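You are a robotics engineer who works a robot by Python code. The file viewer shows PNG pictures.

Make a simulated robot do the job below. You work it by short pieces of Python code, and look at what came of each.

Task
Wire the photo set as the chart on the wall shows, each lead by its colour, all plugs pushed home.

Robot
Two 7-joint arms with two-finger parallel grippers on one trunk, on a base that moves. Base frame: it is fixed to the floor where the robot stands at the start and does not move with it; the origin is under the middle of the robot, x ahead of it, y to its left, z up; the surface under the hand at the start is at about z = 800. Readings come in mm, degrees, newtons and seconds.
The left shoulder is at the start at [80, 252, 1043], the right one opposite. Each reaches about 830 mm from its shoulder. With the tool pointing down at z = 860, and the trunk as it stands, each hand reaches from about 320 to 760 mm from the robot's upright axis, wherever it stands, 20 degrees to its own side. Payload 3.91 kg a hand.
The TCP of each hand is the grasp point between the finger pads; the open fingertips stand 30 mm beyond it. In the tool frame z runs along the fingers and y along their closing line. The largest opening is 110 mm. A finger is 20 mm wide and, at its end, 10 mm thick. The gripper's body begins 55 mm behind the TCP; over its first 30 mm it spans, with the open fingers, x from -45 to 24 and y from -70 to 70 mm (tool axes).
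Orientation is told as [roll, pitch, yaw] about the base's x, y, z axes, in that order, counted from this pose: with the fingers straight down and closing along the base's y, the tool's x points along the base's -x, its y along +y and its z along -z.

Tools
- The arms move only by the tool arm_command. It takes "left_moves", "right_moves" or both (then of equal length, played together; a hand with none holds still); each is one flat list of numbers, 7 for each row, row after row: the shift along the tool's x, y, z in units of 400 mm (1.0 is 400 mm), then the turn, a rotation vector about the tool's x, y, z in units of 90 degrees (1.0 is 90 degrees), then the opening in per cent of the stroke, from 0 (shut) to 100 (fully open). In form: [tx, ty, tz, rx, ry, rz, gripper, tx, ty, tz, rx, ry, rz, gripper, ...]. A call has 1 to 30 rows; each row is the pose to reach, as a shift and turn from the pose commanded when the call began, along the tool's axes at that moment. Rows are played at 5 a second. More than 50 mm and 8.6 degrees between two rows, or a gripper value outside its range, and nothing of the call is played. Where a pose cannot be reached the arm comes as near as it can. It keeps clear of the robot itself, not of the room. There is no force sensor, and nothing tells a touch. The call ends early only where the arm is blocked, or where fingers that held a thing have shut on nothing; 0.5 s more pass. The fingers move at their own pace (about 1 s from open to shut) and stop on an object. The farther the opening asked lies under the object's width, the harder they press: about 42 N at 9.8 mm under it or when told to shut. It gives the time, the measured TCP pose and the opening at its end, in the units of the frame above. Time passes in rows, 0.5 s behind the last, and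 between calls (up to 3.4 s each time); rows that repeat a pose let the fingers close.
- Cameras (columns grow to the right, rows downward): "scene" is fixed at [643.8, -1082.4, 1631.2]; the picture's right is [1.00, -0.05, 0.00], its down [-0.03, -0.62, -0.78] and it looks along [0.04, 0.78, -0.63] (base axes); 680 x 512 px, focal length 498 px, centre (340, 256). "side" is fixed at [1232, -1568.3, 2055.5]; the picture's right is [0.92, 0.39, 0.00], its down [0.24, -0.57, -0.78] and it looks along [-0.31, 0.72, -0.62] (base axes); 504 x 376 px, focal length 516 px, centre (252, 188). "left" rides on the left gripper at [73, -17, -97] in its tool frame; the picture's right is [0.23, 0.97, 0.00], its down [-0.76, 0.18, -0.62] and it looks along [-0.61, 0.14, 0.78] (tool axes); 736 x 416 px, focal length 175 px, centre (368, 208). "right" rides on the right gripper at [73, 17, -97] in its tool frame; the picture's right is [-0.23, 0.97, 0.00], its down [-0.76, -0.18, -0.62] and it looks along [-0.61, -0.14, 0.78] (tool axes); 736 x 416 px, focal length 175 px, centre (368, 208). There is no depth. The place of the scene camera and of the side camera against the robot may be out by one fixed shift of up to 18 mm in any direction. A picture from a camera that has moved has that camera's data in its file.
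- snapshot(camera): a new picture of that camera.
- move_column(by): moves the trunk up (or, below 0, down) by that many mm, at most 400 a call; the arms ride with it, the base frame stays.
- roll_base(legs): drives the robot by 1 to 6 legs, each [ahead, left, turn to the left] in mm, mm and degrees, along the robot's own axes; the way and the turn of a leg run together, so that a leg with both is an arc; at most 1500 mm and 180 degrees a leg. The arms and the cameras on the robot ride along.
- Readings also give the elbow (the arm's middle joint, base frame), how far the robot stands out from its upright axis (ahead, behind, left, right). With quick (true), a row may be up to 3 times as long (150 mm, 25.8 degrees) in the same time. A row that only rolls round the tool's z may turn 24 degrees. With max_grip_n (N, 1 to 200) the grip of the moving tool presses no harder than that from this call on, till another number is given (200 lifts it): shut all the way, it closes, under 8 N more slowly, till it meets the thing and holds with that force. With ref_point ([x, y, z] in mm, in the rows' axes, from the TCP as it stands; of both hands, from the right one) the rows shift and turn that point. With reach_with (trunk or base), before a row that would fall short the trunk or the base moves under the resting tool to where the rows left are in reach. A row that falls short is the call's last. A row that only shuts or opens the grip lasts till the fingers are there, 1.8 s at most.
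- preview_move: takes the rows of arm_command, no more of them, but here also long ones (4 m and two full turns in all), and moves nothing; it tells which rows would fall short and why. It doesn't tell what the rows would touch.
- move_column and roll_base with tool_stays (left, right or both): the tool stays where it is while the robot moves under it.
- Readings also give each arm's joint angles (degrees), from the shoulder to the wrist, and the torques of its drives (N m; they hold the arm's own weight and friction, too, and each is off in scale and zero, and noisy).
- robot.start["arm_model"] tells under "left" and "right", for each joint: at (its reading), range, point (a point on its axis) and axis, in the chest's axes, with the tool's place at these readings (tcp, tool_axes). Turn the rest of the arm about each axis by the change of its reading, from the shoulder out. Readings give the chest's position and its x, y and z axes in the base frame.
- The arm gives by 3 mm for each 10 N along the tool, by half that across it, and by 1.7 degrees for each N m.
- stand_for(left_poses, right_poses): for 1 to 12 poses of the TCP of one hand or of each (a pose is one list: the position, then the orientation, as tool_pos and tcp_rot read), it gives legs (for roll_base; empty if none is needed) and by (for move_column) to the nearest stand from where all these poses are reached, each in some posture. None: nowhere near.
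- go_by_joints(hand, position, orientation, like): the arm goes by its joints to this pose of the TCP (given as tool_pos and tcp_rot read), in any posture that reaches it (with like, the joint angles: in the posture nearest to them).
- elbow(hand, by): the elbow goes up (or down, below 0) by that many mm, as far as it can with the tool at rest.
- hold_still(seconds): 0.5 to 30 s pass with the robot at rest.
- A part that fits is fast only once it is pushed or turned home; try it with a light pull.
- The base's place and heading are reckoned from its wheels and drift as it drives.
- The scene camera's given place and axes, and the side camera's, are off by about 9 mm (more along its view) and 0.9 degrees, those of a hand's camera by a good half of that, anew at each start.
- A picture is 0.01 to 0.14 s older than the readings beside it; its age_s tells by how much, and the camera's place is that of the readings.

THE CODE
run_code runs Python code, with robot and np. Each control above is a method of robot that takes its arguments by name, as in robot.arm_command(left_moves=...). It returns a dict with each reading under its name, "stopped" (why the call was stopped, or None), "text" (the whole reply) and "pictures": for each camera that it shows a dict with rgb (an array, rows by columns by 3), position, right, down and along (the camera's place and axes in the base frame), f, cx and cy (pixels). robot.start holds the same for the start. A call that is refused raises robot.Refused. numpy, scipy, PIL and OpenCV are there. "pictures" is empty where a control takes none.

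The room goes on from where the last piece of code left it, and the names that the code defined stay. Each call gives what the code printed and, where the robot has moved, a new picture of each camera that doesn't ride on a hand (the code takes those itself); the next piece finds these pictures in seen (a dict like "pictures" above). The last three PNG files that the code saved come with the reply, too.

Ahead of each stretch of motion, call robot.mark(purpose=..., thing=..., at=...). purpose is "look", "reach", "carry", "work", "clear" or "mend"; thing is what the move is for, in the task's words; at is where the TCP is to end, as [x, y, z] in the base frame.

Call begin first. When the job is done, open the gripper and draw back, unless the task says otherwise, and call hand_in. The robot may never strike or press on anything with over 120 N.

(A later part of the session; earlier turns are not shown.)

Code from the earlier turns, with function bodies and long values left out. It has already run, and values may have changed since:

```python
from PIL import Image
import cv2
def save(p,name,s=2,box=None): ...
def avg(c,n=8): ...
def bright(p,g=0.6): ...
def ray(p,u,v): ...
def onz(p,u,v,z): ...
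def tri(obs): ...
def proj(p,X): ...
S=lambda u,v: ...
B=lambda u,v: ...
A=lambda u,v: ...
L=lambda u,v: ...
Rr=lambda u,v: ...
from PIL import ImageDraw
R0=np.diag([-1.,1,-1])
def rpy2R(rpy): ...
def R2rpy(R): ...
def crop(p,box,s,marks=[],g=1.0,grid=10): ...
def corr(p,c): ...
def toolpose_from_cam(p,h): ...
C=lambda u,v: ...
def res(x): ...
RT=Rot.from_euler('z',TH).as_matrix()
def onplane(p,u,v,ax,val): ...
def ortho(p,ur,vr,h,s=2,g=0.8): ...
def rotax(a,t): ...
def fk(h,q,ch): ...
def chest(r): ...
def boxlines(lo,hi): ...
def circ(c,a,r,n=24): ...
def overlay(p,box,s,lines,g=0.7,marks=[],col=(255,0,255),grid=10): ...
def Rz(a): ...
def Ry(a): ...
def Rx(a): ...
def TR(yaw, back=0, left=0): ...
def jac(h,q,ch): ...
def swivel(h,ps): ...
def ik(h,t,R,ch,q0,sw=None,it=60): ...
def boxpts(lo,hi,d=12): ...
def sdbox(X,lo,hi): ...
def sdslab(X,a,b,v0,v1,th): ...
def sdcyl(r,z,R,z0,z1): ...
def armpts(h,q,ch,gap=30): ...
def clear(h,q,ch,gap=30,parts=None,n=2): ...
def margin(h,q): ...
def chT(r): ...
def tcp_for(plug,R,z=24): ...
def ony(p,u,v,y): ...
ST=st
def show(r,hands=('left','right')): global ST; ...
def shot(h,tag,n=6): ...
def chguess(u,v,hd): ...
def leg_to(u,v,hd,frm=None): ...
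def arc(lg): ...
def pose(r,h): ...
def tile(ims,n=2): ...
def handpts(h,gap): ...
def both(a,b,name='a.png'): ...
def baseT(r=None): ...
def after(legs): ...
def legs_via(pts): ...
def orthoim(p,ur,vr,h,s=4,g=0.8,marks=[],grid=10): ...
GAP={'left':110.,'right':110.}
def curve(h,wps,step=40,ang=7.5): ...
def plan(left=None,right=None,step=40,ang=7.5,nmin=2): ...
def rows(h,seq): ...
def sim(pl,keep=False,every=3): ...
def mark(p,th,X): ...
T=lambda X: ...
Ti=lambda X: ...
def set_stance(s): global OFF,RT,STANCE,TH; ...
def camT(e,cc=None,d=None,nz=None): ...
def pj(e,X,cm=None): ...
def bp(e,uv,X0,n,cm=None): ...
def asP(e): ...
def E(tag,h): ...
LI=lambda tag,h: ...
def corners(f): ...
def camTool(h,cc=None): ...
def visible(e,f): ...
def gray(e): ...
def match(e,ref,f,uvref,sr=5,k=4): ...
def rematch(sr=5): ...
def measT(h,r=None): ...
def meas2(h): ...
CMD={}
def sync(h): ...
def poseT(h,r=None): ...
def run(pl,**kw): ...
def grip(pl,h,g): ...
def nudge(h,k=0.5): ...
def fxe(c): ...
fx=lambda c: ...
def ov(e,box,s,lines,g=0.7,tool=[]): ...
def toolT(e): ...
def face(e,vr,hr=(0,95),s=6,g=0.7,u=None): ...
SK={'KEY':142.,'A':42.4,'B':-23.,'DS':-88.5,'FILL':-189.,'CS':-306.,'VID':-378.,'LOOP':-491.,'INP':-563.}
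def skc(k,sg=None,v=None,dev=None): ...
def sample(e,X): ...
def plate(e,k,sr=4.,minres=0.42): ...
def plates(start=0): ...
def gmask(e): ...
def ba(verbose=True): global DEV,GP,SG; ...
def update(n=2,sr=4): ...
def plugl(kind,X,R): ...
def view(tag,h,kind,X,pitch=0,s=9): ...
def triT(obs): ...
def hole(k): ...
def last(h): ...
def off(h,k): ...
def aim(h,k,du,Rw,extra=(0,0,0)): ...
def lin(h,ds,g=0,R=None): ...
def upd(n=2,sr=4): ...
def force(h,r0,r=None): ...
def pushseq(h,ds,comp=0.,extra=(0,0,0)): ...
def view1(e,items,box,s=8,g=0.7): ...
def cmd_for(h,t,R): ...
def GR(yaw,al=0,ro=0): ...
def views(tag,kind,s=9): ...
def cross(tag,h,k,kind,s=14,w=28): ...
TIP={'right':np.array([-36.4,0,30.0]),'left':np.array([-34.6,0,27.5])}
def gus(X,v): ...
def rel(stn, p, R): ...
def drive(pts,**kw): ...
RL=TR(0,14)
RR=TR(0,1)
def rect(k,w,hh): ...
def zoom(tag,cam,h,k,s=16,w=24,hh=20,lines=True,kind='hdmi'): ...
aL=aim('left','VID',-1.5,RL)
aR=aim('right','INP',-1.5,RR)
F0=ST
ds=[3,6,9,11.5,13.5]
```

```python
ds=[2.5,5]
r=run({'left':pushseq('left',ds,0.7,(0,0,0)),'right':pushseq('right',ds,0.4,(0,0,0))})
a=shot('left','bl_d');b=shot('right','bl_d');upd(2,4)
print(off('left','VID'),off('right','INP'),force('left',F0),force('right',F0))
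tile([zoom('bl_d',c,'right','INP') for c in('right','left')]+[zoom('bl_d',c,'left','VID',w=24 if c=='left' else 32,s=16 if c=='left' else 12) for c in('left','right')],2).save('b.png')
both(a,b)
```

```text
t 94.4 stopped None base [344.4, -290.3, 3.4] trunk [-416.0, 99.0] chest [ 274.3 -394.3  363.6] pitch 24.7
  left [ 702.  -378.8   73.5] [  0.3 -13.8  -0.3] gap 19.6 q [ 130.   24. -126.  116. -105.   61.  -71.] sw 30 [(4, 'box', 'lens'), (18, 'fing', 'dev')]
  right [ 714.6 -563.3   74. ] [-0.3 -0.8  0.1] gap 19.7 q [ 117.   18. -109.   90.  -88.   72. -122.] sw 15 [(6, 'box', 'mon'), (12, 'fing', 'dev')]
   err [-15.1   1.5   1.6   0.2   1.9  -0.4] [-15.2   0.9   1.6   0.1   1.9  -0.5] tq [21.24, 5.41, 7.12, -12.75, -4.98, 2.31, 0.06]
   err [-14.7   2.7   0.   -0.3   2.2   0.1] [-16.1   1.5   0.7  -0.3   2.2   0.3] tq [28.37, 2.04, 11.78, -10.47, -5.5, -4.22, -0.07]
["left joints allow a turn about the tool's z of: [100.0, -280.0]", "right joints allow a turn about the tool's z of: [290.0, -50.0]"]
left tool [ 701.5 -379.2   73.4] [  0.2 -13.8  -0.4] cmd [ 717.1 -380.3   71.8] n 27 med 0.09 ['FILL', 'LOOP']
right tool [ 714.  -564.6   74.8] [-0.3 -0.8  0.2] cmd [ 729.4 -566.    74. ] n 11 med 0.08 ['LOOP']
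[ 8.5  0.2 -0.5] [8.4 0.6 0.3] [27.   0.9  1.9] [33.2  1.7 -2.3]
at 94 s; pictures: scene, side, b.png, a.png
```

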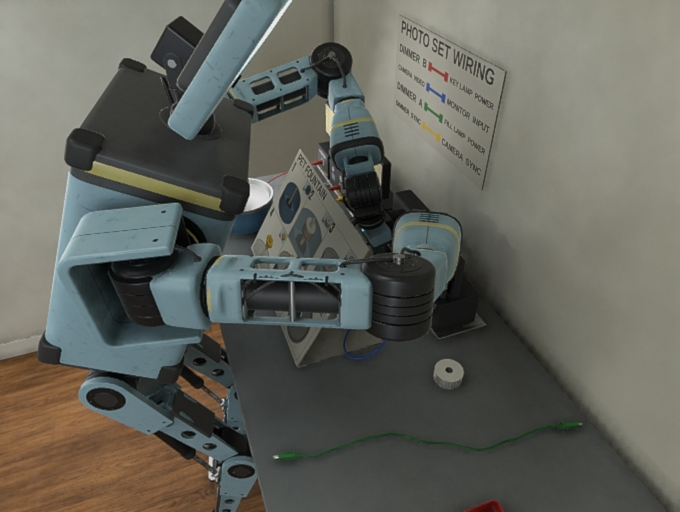

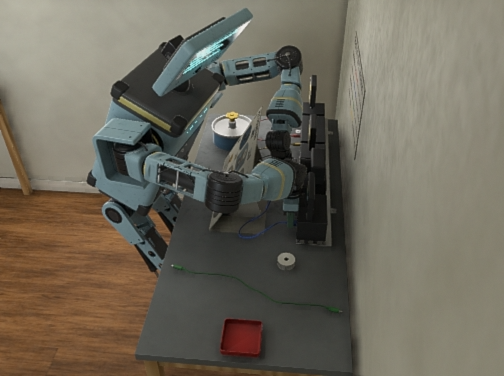

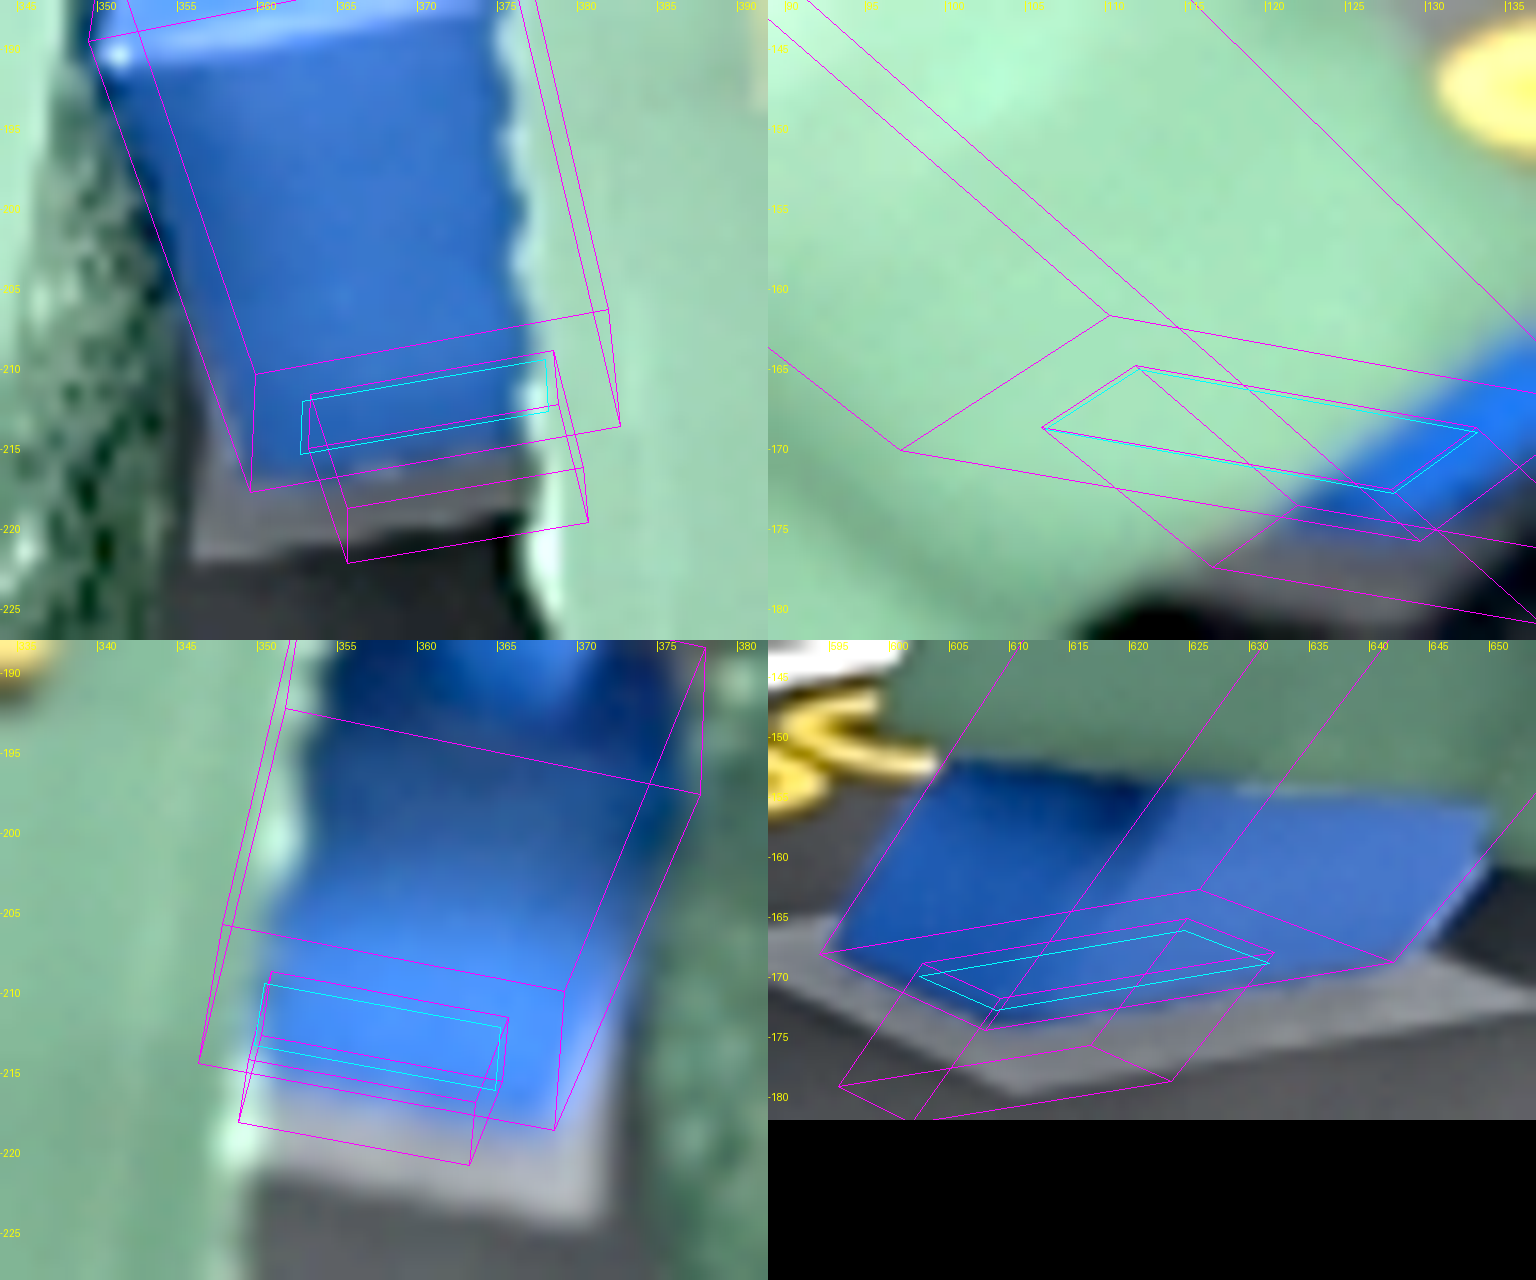

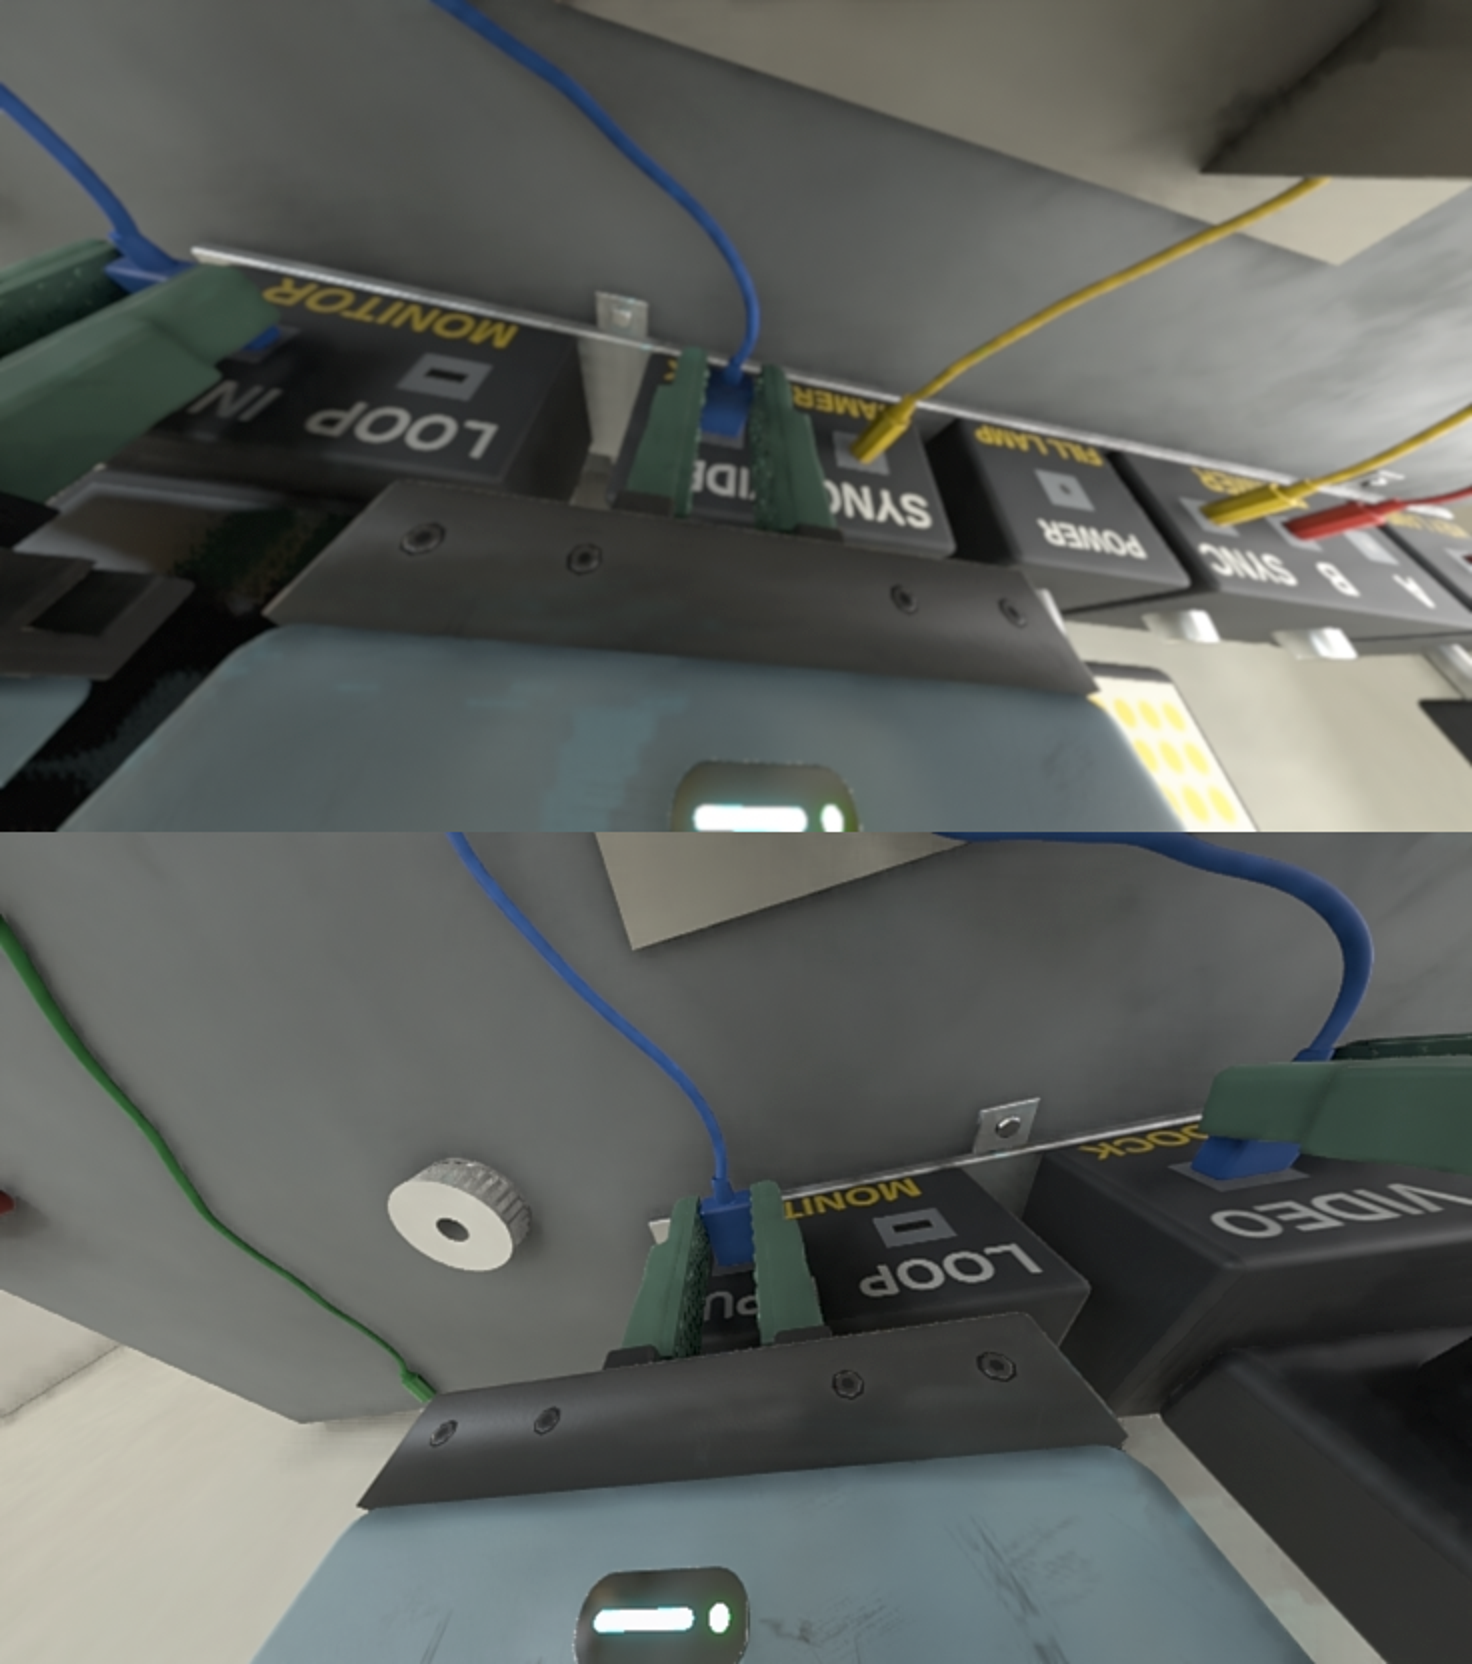

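```python
ds=[-5,-11,-15.5,-18.5]
mark('work','blue lead plugs, light pull to check',poseT('left')[0]+[-18,0,0])
r=run({'left':pushseq('left',ds,-2.2,(0,0.5,0)),'right':pushseq('right',ds,-2.3,(0,0.7,0))})
a=shot('left','bl_e');b=shot('right','bl_e');upd(2,4)
print(off('left','VID'),off('right','INP'),force('left',F0),force('right',F0))
tile([zoom('bl_e',c,'right','INP') for c in('right','left')]+[zoom('bl_e',c,'left','VID',w=24 if c=='left' else 32,s=16 if c=='left' else 12) for c in('left','right')],2).save('b.png')
```

```text
t 95.6 stopped None base [345.0, -290.1, 3.5] trunk [-416.0, 99.0] chest [ 281.4 -396.1  361.8] pitch 25.0
  left [ 702.  -378.9   73.7] [  0.2 -13.7  -0.3] gap 19.6 q [ 131.   24. -126.  117. -105.   62.  -70.] sw 29 [(5, 'box', 'lens'), (19, 'fing', 'dev')]
  right [ 714.6 -563.5   74.1] [-0.2 -0.8  0.2] gap 19.7 q [ 118.   19. -109.   92.  -89.   72. -121.] sw 15 [(7, 'box', 'mon'), (12, 'fing', 'dev')]
   err [ 2.4  0.9  0.1  0.1 -0.2 -0.4] [ 1.3  0.1 -0.9  0.1 -0.2 -0.4] tq [14.89, 0.08, 7.54, -0.57, -0.12, 0.51, 0.14]
   err [ 2.7  1.8 -1.2 -0.2 -0.1  0.2] [ 1.5  0.2  0.6 -0.1 -0.   0.3] tq [20.47, -1.02, 8.52, 0.96, 0.34, 0.16, -0.02]
["left joints allow a turn about the tool's z of: [100.0, -250.0]", "right joints allow a turn about the tool's z of: [290.0, -50.0]"]
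left tool [ 701.5 -379.3   73.6] [  0.2 -13.7  -0.2] cmd [ 699.6 -379.8   73.6] n 27 med 0.09 ['FILL', 'LOOP']
right tool [ 713.9 -564.7   75. ] [-0.2 -0.8  0.3] cmd [ 711.9 -565.3   75.2] n 10 med 0.06 ['LOOP']
[ 8.4  0.3 -0.4] [8.3 0.6 0.5] [-2.4  1.7  5.8] [-2.7  0.2  5. ]
at 96 s; pictures: scene, side, b.png
```

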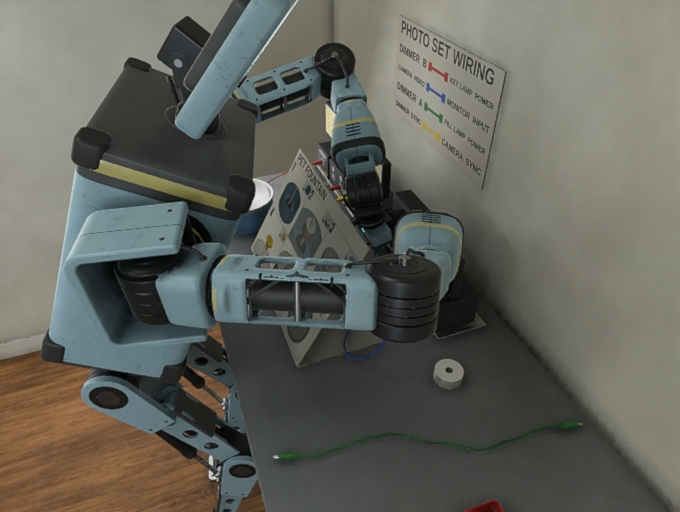

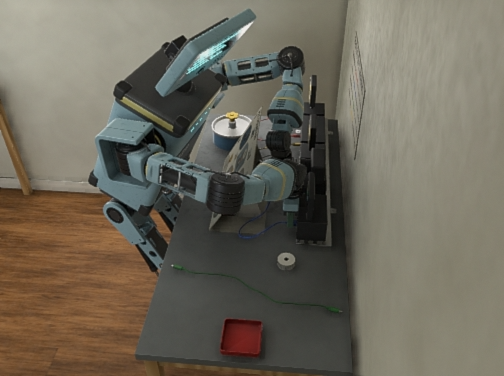

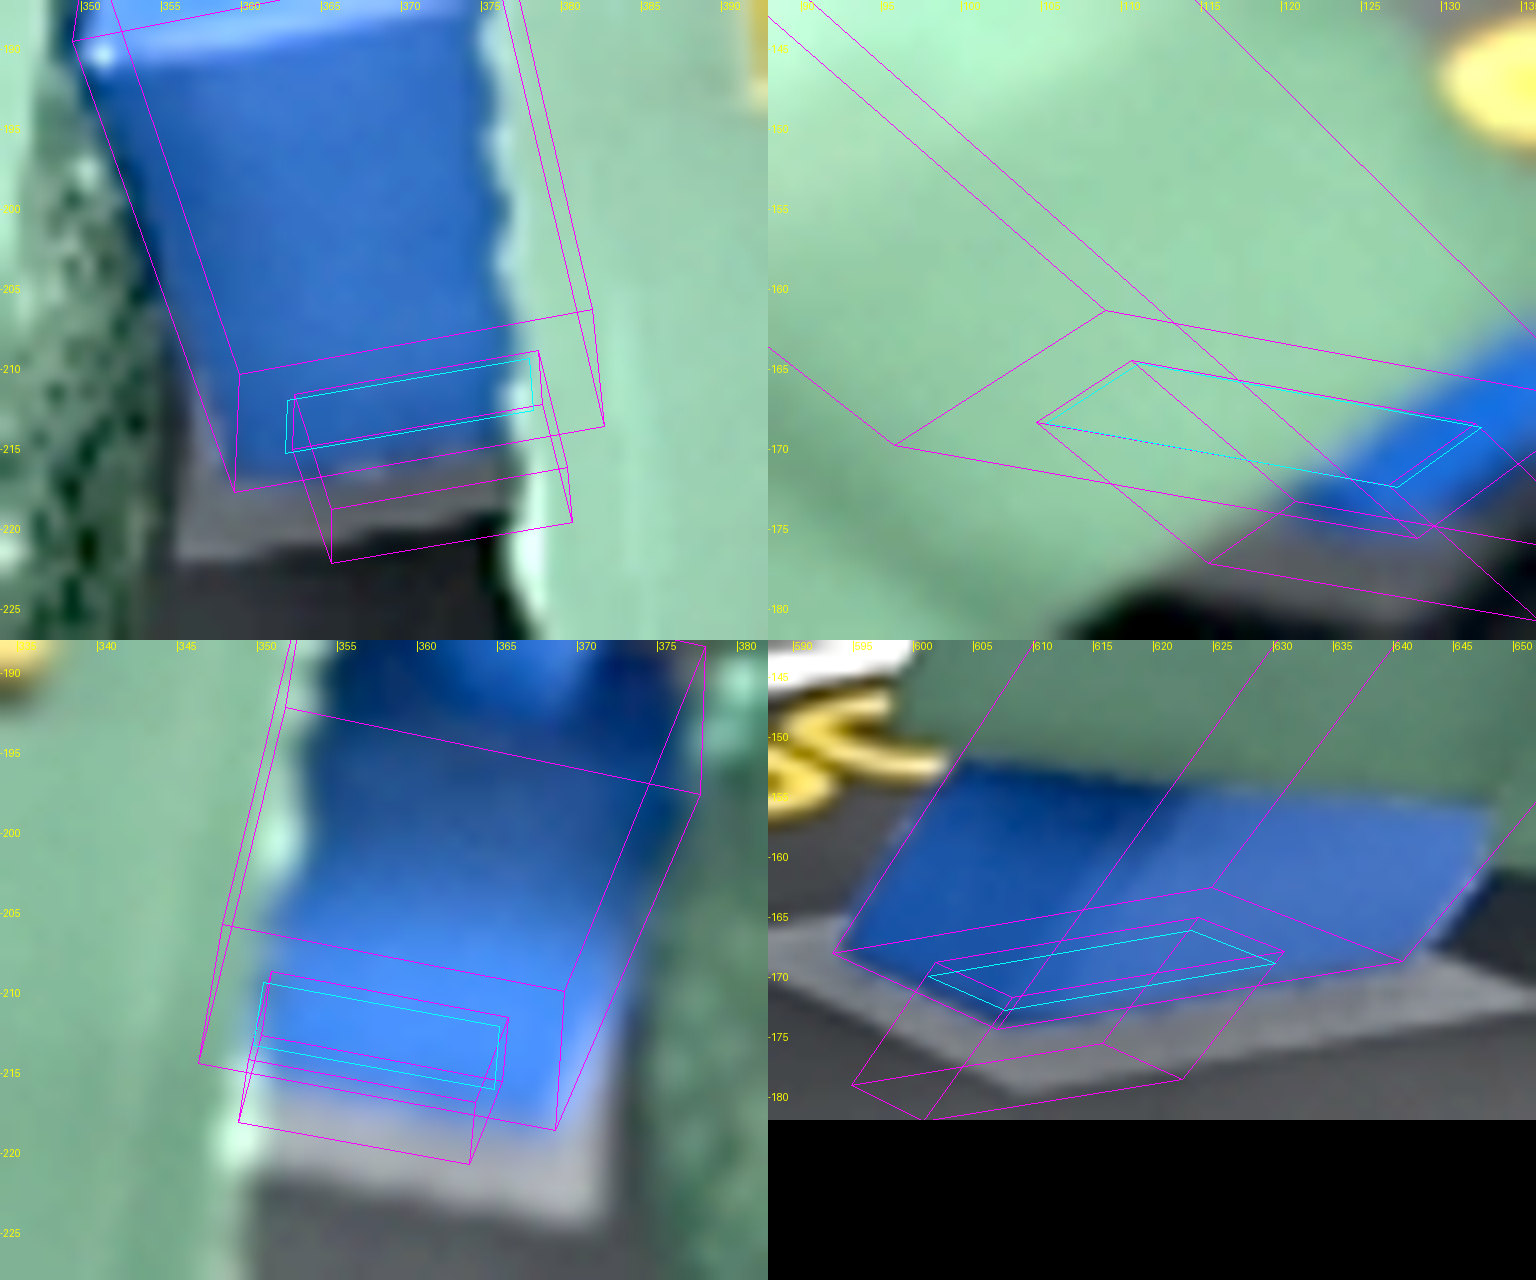

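```python
e=E('bl_dr','right');e2=E('bl_up','right')
def og(e,c,w=40,s=10,h=5.):
    Uu,Vv=np.meshgrid(np.arange(c[0]-w,c[0]+w,1/s),np.arange(c[1]+w*.6,c[1]-w*.6,-1/s));X=np.stack([Uu,Vv,Uu*0+h],-1)
    m=(pj(e,X)-.5).astype(np.float32);im=Image.fromarray(bright(cv2.remap(e['p']['rgb'],m[...,0],m[...,1],cv2.INTER_CUBIC),0.7));d=ImageDraw.Draw(im)
    for u in range(int(c[0]-w)//10*10+10,int(c[0]+w),10): d.text(((u-c[0]+w)*s,0),'|%d'%u,fill=(255,255,0))
    for v in range(int(c[1]-w*.6)//10*10+10,int(c[1]+w*.6),10): d.text((0,(c[1]+w*.6-v)*s-5),'-%d'%v,fill=(255,255,0))
    return im
es=fxe('scene')
tile([og(x,c) for x in(e,e2,es) for c in((361,-762),(860,-882))],2).save('a.png')
print(fk('left',ST['left_joint angles'],chT(ST))[2],fk('right',ST['right_joint angles'],chT(ST))[2])
print({k:v for k,v in ST.items() if 'stand' in k})
print([ (j['range']) for j in robot.start['arm_model']['left']['joints']] if 'joints' in robot.start['arm_model']['left'] else robot.start['arm_model']['left'])
```

```text
[[ 342.4 -223.9  353.3]
 [ 359.2 -155.9  353.3]
 [ 454.3 -137.8  377.8]
 [ 684.5 -120.8  420.9]
 [ 695.4 -208.6  368.7]
 [ 656.1 -381.2  257.6]
 [ 668.9 -381.   204.1]] [[ 255.4 -577.3  353.3]
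 [ 238.6 -645.3  353.3]
 [ 322.8 -699.   357.7]
 [ 534.6 -800.5  358.7]
 [ 608.5 -735.5  329.1]
 [ 710.6 -565.2  264.1]
 [ 711.4 -565.3  209.1]]
{'stands out': [548.0, 283.0, 437.0, 403.0]}
{'at': [128.41, 43.89, -64.71, 111.13, 104.88, -115.17, 71.5], 'range': [[-66.0, 170.0], [-23.0, 147.0], [-147.0, 147.0], [2.0, 144.0], [-164.0, 164.0], [-115.0, 115.0], [-172.0, 172.0]], 'point': [[20.0, 182.0, 0.0], [20.0, 252.0, 0.0], [76.4, 321.2, 44.7], [214.7, 463.2, 170.7], [233.7, 391.2, 241.6], [235.1, 212.0, 349.0], [265.4, 212.0, 303.1]], 'axis': [[0.0, -1.0, 0.0], [-0.6212, 0.0, 0.7836], [-0.5648, -0.6932, -0.4477], [0.7938, -0.3079, -0.5245], [-0.0069, 0.8578, -0.514], [-0.7917, -0.3187, -0.5212], [-0.55, 0.0002, 0.8352]], 'slides': [False, False, False, False, False, False, False], 'tcp': [339.6, 212.0, 190.3], 'tool_axes': [[-0.8352, -0.0015, -0.55], [-0.0011, 1.0, -0.001], [0.55, -0.0002, -0.8352]]}
at 96 s; pictures: a.png
```

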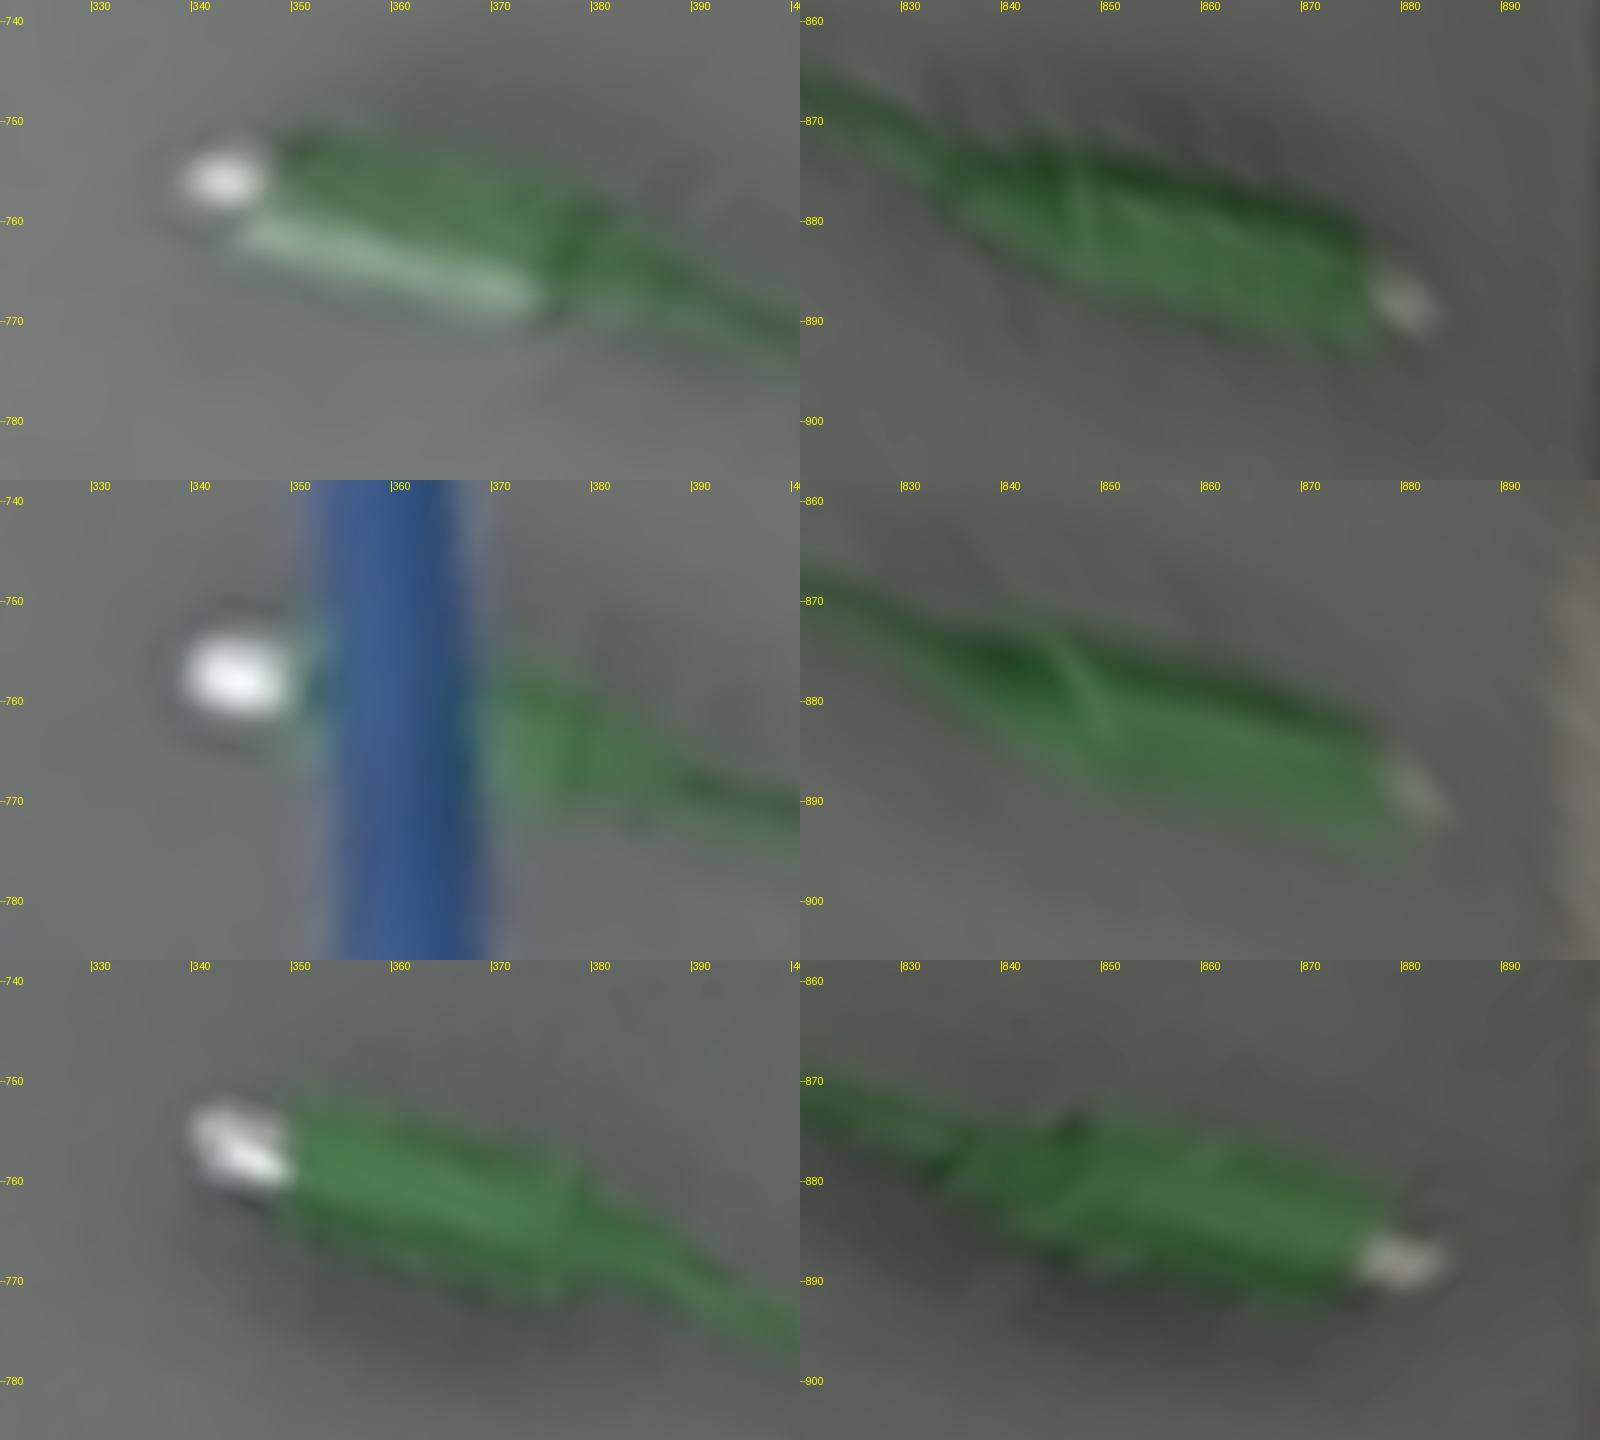

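```python
G1=np.array([348,-757.5,5.]);Y1=166;G2=np.array([876,-886.5,5.]);Y2=-13
def gpose(G,Y,pit,back=18,z=25):
    R=GR(Y,pit);return G-Rz(Y)@[back,0,0]-R[:,2]*z,R
def seed(h,relyaw):
    return np.array([122,40,-120,120,-100,72,(-100+relyaw) if h=='left' else (-104-relyaw)],float)
res=[]
import itertools,time
t0=time.time()
for u,v,hd in itertools.product([140,180,220],[-460,-500,-540,-580],[-25,-35,-45,-55]):
    ch=chguess(u,v,hd)
    tl,Rl=gpose(G2,Y2,18);tr,Rr_=gpose(G1,Y1,6)
    ql,el=ik('left',tl,Rl,ch,seed('left',Y2-hd),25);qr,er=ik('right',tr,Rr_,ch,seed('right',Y1-360-hd),18)
    if el<1e-2 and er<1e-2:
        res.append((min(margin('left',ql).min(),margin('right',qr).min()),(u,v,hd),ql.round(0),qr.round(0),clear('left',ql,ch),(Rz(-hd)@(tr-[u,v,0]))[:2].round(0)))
for x in sorted(res,key=lambda x:-x[0])[:25]: print(int(x[0]),*x[1:])
print(time.time()-t0)
res=[]
for u,v,hd in itertools.product([60,100,140,180],[-850,-900,-950,-1000,-1050],[10,20,30,40]):
    ch=chguess(u,v,hd)
    tl,Rl=gpose(G1,Y1,14);tr,Rr_=gpose(G2,Y2,12)
    ql,el=ik('left',tl,Rl,ch,seed('left',Y1-hd),22);qr,er=ik('right',tr,Rr_,ch,seed('right',Y2-hd),18)
    if el<1e-2 and er<1e-2:
        res.append((min(margin('left',ql).min(),margin('right',qr).min()),(u,v,hd),ql.round(0),qr.round(0),clear('right',qr,ch),(Rz(-hd)@(tl-[u,v,0]))[:2].round(0)))
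for x in sorted(res,key=lambda x:-x[0])[:12]: print(int(x[0]),*x[1:])
```

```text
28 (180, -500, -55) [ 112.   25. -117.   48.  -91.   60. -109.] [ 117.    5. -116.  112.  -92.   68.   65.] [(17, 'upper', 'board'), (33, 'box', 'wall')] [323.   3.]
25 (220, -460, -55) [ 111.   17. -117.   43.  -90.   62. -107.] [ 118.   15. -118.  118.  -95.   68.   62.] [(16, 'upper', 'board'), (33, 'box', 'wall')] [333. -52.]
23 (140, -500, -55) [ 108.   19. -115.   29.  -85.   60. -124.] [ 117.    1. -115.  103.  -89.   68.   60.] [(4, 'upper', 'board'), (24, 'fore', 'board')] [346.  36.]
23 (220, -500, -55) [ 114.   26. -118.   59.  -95.   61.  -99.] [ 118.   10. -118.  120.  -96.   67.   69.] [(26, 'upper', 'board'), (33, 'box', 'wall')] [300. -29.]
23 (180, -580, -45) [ 113.   22. -118.   56.  -94.   59. -108.] [ 118.    2. -118.  121.  -96.   65.   87.] [(20, 'upper', 'board'), (33, 'box', 'wall')] [262.   4.]
22 (180, -540, -55) [ 114.   33. -118.   62.  -96.   59. -103.] [ 117.   -0. -116.  113.  -93.   67.   71.] [(25, 'upper', 'board'), (33, 'box', 'wall')] [290.  26.]
22 (180, -540, -45) [ 110.   13. -117.   40.  -88.   60. -116.] [ 118.    9. -118.  121.  -96.   66.   81.] [(7, 'upper', 'board'), (33, 'box', 'wall')] [290. -24.]
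22 (140, -580, -45) [ 110.   19. -116.   41.  -88.   58. -120.] [ 117.   -1. -116.  113.  -92.   66.   81.] [(6, 'upper', 'board'), (25, 'fore', 'board')] [290.  32.]
22 (220, -540, -55) [ 116.   34. -119.   71.  -99.   60.  -94.] [ 118.    4. -118.  122.  -97.   67.   77.] [(32, 'upper', 'board'), (33, 'box', 'wall')] [267.  -6.]
19 (220, -580, -55) [ 118.   41. -121.   81. -103.   60.  -90.] [ 118.   -3. -118.  122.  -97.   66.   84.] [(33, 'box', 'wall'), (35, 'upper', 'board')] [234.  17.]
19 (180, -460, -55) [ 107.   11. -115.   21.  -84.   62. -123.] [ 117.   10. -116.  110.  -92.   68.   58.] [(2, 'upper', 'board'), (25, 'fore', 'board')] [356. -19.]
18 (140, -540, -55) [ 112.   31. -116.   50.  -91.   59. -114.] [ 117.   -4. -115.  104.  -89.   68.   66.] [(14, 'upper', 'board'), (33, 'box', 'wall')] [313.  59.]
16 (180, -580, -55) [ 117.   40. -120.   73. -100.   59.  -99.] [ 117.   -6. -116.  114.  -93.   66.   78.] [(31, 'upper', 'board'), (33, 'box', 'wall')] [257.  49.]
15 (180, -580, -35) [ 108.   -1. -117.   26.  -84.   60. -126.] [ 118.   10. -120.  128. -100.   65.   97.] [(3, 'upper', 'board'), (25, 'fore', 'board')] [259. -42.]
15 (220, -500, -45) [ 109.    5. -117.   34.  -88.   62. -114.] [ 118.   19. -120.  128. -101.   67.   79.] [(7, 'upper', 'board'), (33, 'box', 'wall')] [290. -81.]
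15 (220, -580, -45) [ 115.   24. -119.   67.  -98.   60.  -98.] [ 118.    4. -120.  129. -101.   65.   94.] [(29, 'upper', 'board'), (33, 'box', 'wall')] [234. -24.]
14 (220, -540, -45) [ 113.   16. -118.   54.  -93.   61. -104.] [ 118.   12. -120.  129. -101.   66.   87.] [(22, 'upper', 'board'), (33, 'box', 'wall')] [262. -53.]
13 (140, -580, -55) [ 114.   39. -118.   62.  -95.   58. -108.] [ 117.  -10. -115.  105.  -89.   67.   72.] [(25, 'upper', 'board'), (33, 'box', 'wall')] [280.  82.]
8 (220, -580, -35) [ 112.    5. -118.   47.  -91.   60. -111.] [ 118.   11. -122.  136. -106.   65.  105.] [(14, 'upper', 'board'), (33, 'box', 'wall')] [226. -65.]
7 (220, -540, -35) [ 106.  -10. -118.   17.  -83.   62. -126.] [ 118.   20. -123.  137. -106.   66.   97.] [(-2, 'upper', 'board'), (27, 'fore', 'board')] [249. -97.]
2.033107042312622
28 (100, -1050, 40) [ 119.    9. -118.  101.  -83.   73.   34.] [ 109.   26. -108.   42.  -90.   67. -108.] [(24, 'box', 'wall'), (34, 'rail', 'wall')] [392.  45.]
27 (100, -950, 30) [ 119.    6. -119.  110.  -83.   69.   54.] [ 109.   25. -109.   46.  -90.   66. -112.] [(24, 'box', 'wall'), (34, 'rail', 'wall')] [328.  26.]
27 (140, -1000, 40) [ 120.    6. -119.  111.  -85.   71.   46.] [ 112.   40. -111.   69.  -97.   67.  -94.] [(24, 'box', 'wall'), (34, 'rail', 'wall')] [329.  33.]
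27 (140, -1050, 40) [ 120.   13. -120.  110.  -86.   72.   39.] [ 111.   31. -110.   59.  -94.   68.  -96.] [(24, 'box', 'wall'), (34, 'rail', 'wall')] [361.  71.]
26 (100, -900, 20) [ 120.    8. -120.  115.  -84.   66.   68.] [ 107.   10. -109.   29.  -86.   66. -126.] [(24, 'box', 'wall'), (34, 'rail', 'wall')] [302.  36.]
26 (140, -950, 30) [ 120.    8. -121.  118.  -87.   68.   61.] [ 112.   30. -110.   63.  -95.   66. -101.] [(24, 'box', 'wall'), (34, 'rail', 'wall')] [294.  46.]
25 (100, -1000, 40) [ 119.    3. -118.  101.  -82.   72.   40.] [ 110.   36. -109.   56.  -93.   66. -104.] [(24, 'box', 'wall'), (34, 'rail', 'wall')] [360.   7.]
25 (100, -1000, 30) [ 120.   14. -120.  111.  -85.   70.   49.] [ 107.   12. -109.   28.  -87.   67. -119.] [(24, 'box', 'wall'), (34, 'rail', 'wall')] [353.  69.]
25 (180, -1050, 40) [ 120.   17. -122.  119.  -90.   71.   44.] [ 113.   34. -111.   71.  -97.   68.  -86.] [(24, 'box', 'wall'), (34, 'rail', 'wall')] [331.  97.]
24 (180, -1000, 40) [ 120.    9. -121.  119.  -89.   70.   52.] [ 114.   43. -112.   80. -100.   67.  -85.] [(24, 'box', 'wall'), (34, 'rail', 'wall')] [299.  58.]
24 (140, -1000, 30) [ 120.   17. -122.  119.  -88.   69.   55.] [ 110.   21. -110.   52.  -92.   67. -103.] [(24, 'box', 'wall'), (34, 'rail', 'wall')] [319.  89.]
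24 (140, -1050, 30) [ 121.   25. -122.  119.  -90.   71.   47.] [ 108.    9. -110.   34.  -88.   68. -109.] [(24, 'box', 'wall'), (34, 'rail', 'wall')] [344. 133.]
at 96 s; pictures: none, as the robot has not moved
```

```python
SG_=(115,-955,30)
for h in('left','right'): print(poseT(h)[0],toolT(last(h))[0])
b=baseT()
def relnow(x,y,hh,yaw,pit): return (Rz(b[2])@[x,y,0]+[b[0],b[1],hh],GR(yaw+b[2],pit))
nL=(np.array([701.4,-379.5,73.2]),TR(-0.1,13.8));nR=(np.array([713.8,-564.9,74.7]),TR(0.1,0.8))
sv=(dict(CMD),dict(GAP))
for h,n in(('left',nL),('right',nR)): CMD[h]=(Ti(n[0]),RT@n[1]);GAP[h]=38
wl=[((695,-379.5,92),GR(1,12),38,12),((685,-380,106),GR(33,7),38),((682,-379,135),GR(58,7),38),((680,-375,205),GR(76,9),38),((668,-385,300),GR(94,12),38),(*relnow(390,30,330,125,14),38)]
wr=[((708,-565,94),GR(-1,1),38,12),((698,-590,112),GR(-22,1),38),((696,-650,140),GR(-38,3),38),((698,-730,180),GR(-48,7),38),(*relnow(540,-300,200,-43,12),38)]
pl=plan(left=wl,right=wr);CMD.update(sv[0]);GAP.update(sv[1])
pl={'left':[(*nL,0),(*nL,38)]+pl['left'],'right':[(*nR,0),(*nR,38)]+pl['right']}
print(len(pl['left']));sim(pl,True,1)
```

```text
[ 699.6 -379.8   73.6] [ 701.5 -379.3   73.6]
[ 711.9 -565.3   75.2] [ 713.9 -564.7   75. ]
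20
left 0 [ 701.4 -379.5   73.2] [ 131.   24. -126.  118. -105.   62.  -70.] m 21 sw 29 [(5, 'box', 'lens'), (18, 'fing', 'dev')]
left 1 [ 701.4 -379.5   73.2] [ 131.   24. -126.  118. -105.   62.  -70.] m 21 sw 29 [(5, 'box', 'lens'), (18, 'fing', 'dev')]
left 2 [ 699.3 -379.5   79.8] [ 132.   24. -125.  118. -104.   62.  -70.] m 21 sw 29 [(6, 'box', 'lens'), (21, 'fing', 'dev')]
left 3 [ 695.6 -379.5   90.6] [ 133.   25. -125.  118. -101.   62.  -71.] m 22 sw 29 [(9, 'box', 'lens'), (16, 'cam', 'board')]
left 4 [ 692.8 -379.5   95.5] [ 134.   24. -124.  118.  -98.   63.  -66.] m 22 sw 29 [(12, 'cam', 'board'), (13, 'box', 'lens')]
left 5 [ 690.1 -379.7   98.4] [ 134.   24. -124.  118.  -96.   64.  -60.] m 23 sw 29 [(11, 'cam', 'board'), (16, 'box', 'lens')]
left 6 [ 687.8 -379.8  100.6] [ 134.   24. -123.  117.  -93.   65.  -54.] m 23 sw 29 [(11, 'cam', 'board'), (18, 'box', 'lens')]
left 7 [ 686.  -380.   103.3] [ 134.   23. -123.  116.  -91.   65.  -49.] m 24 sw 29 [(14, 'cam', 'board'), (19, 'box', 'lens')]
left 8 [ 684.6 -380.   107.6] [ 135.   23. -123.  116.  -89.   66.  -43.] m 24 sw 29 [(17, 'cam', 'board'), (20, 'box', 'lens')]
left 9 [ 683.7 -379.8  113.7] [ 135.   23. -122.  115.  -87.   67.  -37.] m 24 sw 29 [(20, 'cam', 'board'), (23, 'fing', 'dev')]
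left 10 [ 682.9 -379.5  122.1] [ 136.   23. -122.  115.  -85.   68.  -30.] m 25 sw 29 [(23, 'fing', 'dev'), (24, 'cam', 'board')]
left 11 [ 682.1 -379.1  133.4] [ 137.   23. -121.  115.  -82.   69.  -24.] m 26 sw 29 [(21, 'fing', 'lens'), (27, 'fing', 'dev')]
left 12 [ 681.4 -377.7  153.3] [ 139.   24. -120.  115.  -79.   71.  -19.] m 27 sw 29 [(21, 'fing', 'lens'), (33, 'rail', 'board')]
left 13 [ 680.7 -375.6  184.4] [ 142.   24. -118.  114.  -74.   75.  -14.] m 27 sw 29 [(24, 'fing', 'lens'), (28, 'rail', 'board')]
left 14 [ 679.3 -375.3  218.7] [ 146.   24. -116.  113.  -69.   79.   -9.] m 24 sw 29 [(30, 'rail', 'board'), (43, 'fing', 'lens')]
left 15 [ 675.3 -378.3  261.9] [ 149.   24. -113.  110.  -63.   84.   -4.] m 20 sw 29 [(53, 'fing', 'board'), (58, 'rail', 'board')]
left 16 [ 669.  -384.   297.1] [ 151.   22. -110.  107.  -58.   89.    2.] m 18 sw 29 [(52, 'fing', 'board'), (88, 'rail', 'board')]
left 17 [ 657.5 -399.3  315.5] [ 152.   20. -107.  104.  -55.   92.    9.] m 18 sw 29 [(47, 'fing', 'board'), (103, 'rail', 'board')]
left 18 [ 637.7 -431.   327.9] [ 151.   15. -104.   99.  -52.   94.   19.] m 18 sw 29 [(43, 'fing', 'board'), (95, 'rail', 'strut')]
left 19 [ 626. -450.  330.] [ 150.   11. -103.   97.  -50.   95.   24.] m 19 sw 29 [(39, 'fing', 'board'), (82, 'rail', 'strut')]
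right 0 [ 713.8 -564.9   74.7] [ 118.   19. -109.   92.  -89.   72. -121.] m 38 sw 15 [(6, 'box', 'mon'), (12, 'fing', 'dev')]
right 1 [ 713.8 -564.9   74.7] [ 118.   19. -109.   92.  -89.   72. -121.] m 38 sw 15 [(6, 'box', 'mon'), (12, 'fing', 'dev')]
right 2 [ 712.7 -564.9   78.9] [ 118.   19. -109.   93.  -89.   72. -120.] m 38 sw 15 [(7, 'box', 'mon'), (13, 'fing', 'dev')]
right 3 [ 710.5 -564.9   86.8] [ 119.   19. -108.   94.  -88.   72. -120.] m 38 sw 15 [(9, 'box', 'mon'), (15, 'fing', 'dev')]
right 4 [ 708.3 -565.    93.3] [ 120.   20. -108.   95.  -88.   73. -119.] m 38 sw 15 [(12, 'box', 'mon'), (17, 'fing', 'dev')]
right 5 [ 705.9 -566.4   98.1] [ 120.   20. -108.   96.  -87.   73. -114.] m 39 sw 15 [(13, 'box', 'mon'), (17, 'fing', 'dev')]
right 6 [ 703.1 -570.7  101.8] [ 121.   21. -108.   97.  -87.   73. -109.] m 39 sw 15 [(15, 'box', 'mon'), (18, 'fing', 'dev')]
right 7 [ 700.6 -577.4  105.3] [ 121.   22. -108.   98.  -87.   74. -105.] m 39 sw 15 [(17, 'box', 'mon'), (19, 'fing', 'dev')]
right 8 [ 698.6 -585.5  109.3] [ 122.   24. -108.   98.  -87.   74. -101.] m 39 sw 15 [(18, 'fing', 'dev'), (19, 'box', 'mon')]
right 9 [ 697.6 -595.3  114.9] [ 122.   25. -108.   99.  -87.   74.  -97.] m 39 sw 15 [(17, 'fing', 'dev'), (21, 'box', 'mon')]
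right 10 [ 696.8 -611.4  122.6] [ 123.   27. -108.  100.  -87.   75.  -93.] m 39 sw 15 [(17, 'fing', 'dev'), (20, 'cam', 'board')]
right 11 [ 696.2 -631.6  131.5] [ 125.   30. -108.  101.  -87.   76.  -90.] m 39 sw 15 [(18, 'rail', 'mon'), (21, 'fing', 'dev')]
right 12 [ 696.  -652.2  141.1] [ 126.   33. -108.  102.  -87.   76.  -88.] m 38 sw 15 [(29, 'cam', 'board'), (30, 'rail', 'mon')]
right 13 [ 696.5 -673.7  152.5] [ 128.   35. -108.  102.  -87.   77.  -87.] m 37 sw 15 [(41, 'cam', 'board'), (48, 'rail', 'mon')]
right 14 [ 697.3 -696.8  165.1] [ 129.   38. -109.  103.  -86.   78.  -87.] m 36 sw 15 [(55, 'cam', 'board'), (67, 'rail', 'mon')]
right 15 [ 697.9 -720.6  176.4] [ 131.   40. -109.  102.  -86.   79.  -87.] m 35 sw 15 [(73, 'cam', 'board'), (86, 'rail', 'mon')]
right 16 [ 697.7 -744.5  184.8] [ 133.   43. -110.  102.  -87.   80.  -87.] m 35 sw 15 [(89, 'cam', 'board'), (107, 'rail', 'mon')]
right 17 [ 696.  -768.8  191.9] [ 134.   45. -111.  102.  -88.   81.  -86.] m 34 sw 15 [(107, 'cam', 'board'), (130, 'rail', 'mon')]
right 18 [ 693.4 -793.8  197.7] [ 136.   48. -113.  102.  -89.   81.  -86.] m 33 sw 15 [(125, 'cam', 'board'), (154, 'rail', 'mon')]
right 19 [ 691.8 -806.5  200. ] [ 136.   49. -113.  102.  -90.   81.  -86.] m 33 sw 15 [(134, 'cam', 'board'), (163, 'cam', 'mon')]
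every row is in reach
at 96 s; pictures: scene, side
```

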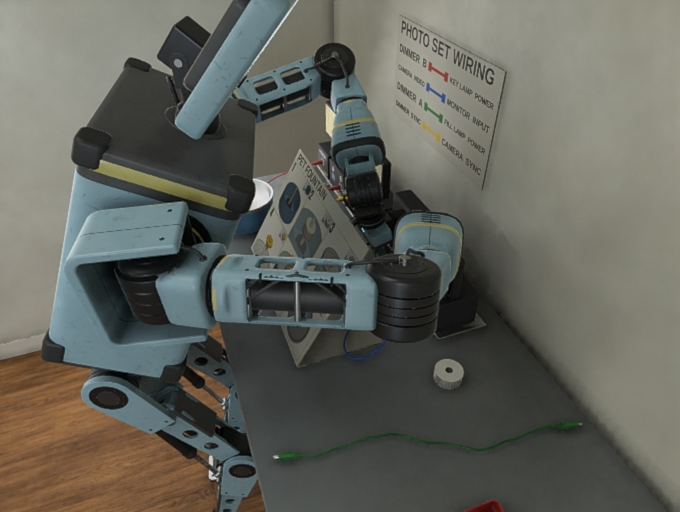

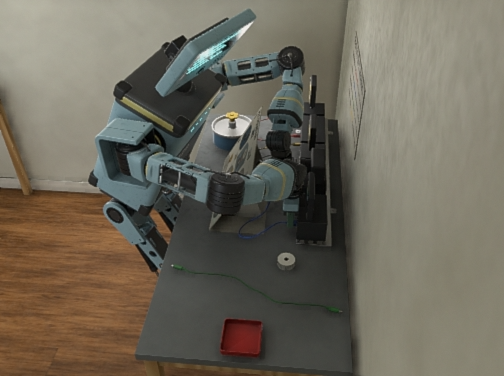

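```python
sv=(dict(CMD),dict(GAP))
for h,n in(('left',nL),('right',nR)): CMD[h]=(Ti(n[0]),RT@n[1]);GAP[h]=38
wl1=[((695,-379.5,92),GR(1,11.5),38,12),((687,-380,103),GR(33,6.5),38)]
wr1=[((707,-565,96),GR(-1,1),38,12),((696,-588,112),GR(-20,1),38)]
pl=plan(left=wl1,right=wr1);CMD.update(sv[0]);GAP.update(sv[1])
pl={'left':[(*nL,0),(*nL,38)]+pl['left'],'right':[(*nR,0),(*nR,38)]+pl['right']}
mark('clear','blue lead',wl[-1][0])
r=run(pl)
a=shot('left','bl_f');b=shot('right','bl_f');upd(2,4);both(a,b)
def plugview(e,k,kind,w=30,s=12):
    c=pj(e,hole(k)+[-12,0,0]).astype(int);return ov(e,(c[0]-w,c[1]-w*2//3,c[0]+w,c[1]+w*2//3),s,plugl(kind,hole(k),R0)[:(len(plugl(kind,hole(k),R0))//2 if kind=='hdmi' else 2)],0.6)
tile([plugview(E('bl_f',c),k,'hdmi') for k in('VID','INP') for c in('left','right')],2).save('b.png')
```

```text
t 98.1 stopped None base [344.7, -290.2, 3.4] trunk [-416.0, 99.0] chest [ 279.1 -396.   360.1] pitch 25.2
  left [ 688.1 -379.3  101.8] [ 0.  -6.8 32.8] gap 37.8 q [ 132.   25. -120.  115.  -90.   67.  -46.] sw 26 [(16, 'box', 'lens'), (19, 'cam', 'board')]
  right [ 696.  -587.8  110.6] [  0.   -1.  -19.7] gap 37.4 q [ 123.   24. -109.   99.  -86.   73. -100.] sw 16 [(19, 'cam', 'board'), (23, 'box', 'mon')]
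   err [ 1.1  0.7 -1.2  0.2 -0.3 -0.2] [ 0.5  0.6 -0.9  0.2 -0.3 -0.2] tq [14.46, -0.7, 7.86, -2.03, -0.12, 0.33, 0.05]
   err [ 0.   0.2 -1.4 -0.   0.   0.3] [ 0.1 -0.9 -1.  -0.1 -0.   0.3] tq [18.61, -0.64, 8.17, -0.93, -0.05, -0.18, 0.03]
["left joints allow a turn about the tool's z of: [120.0, -220.0]", "right joints allow a turn about the tool's z of: [270.0, -70.0]"]
left tool [ 687.8 -379.8  102. ] [-0.1 -6.8 32.8] cmd [ 687.1 -380.   103. ] n 11 med 0.16 ['LOOP']
right tool [ 696.6 -588.2  111.4] [ -0.   -1.1 -19.8] cmd [ 696.1 -588.   112. ] n 10 med 0.07 ['LOOP']
at 98 s; pictures: scene, side, a.png, b.png
```

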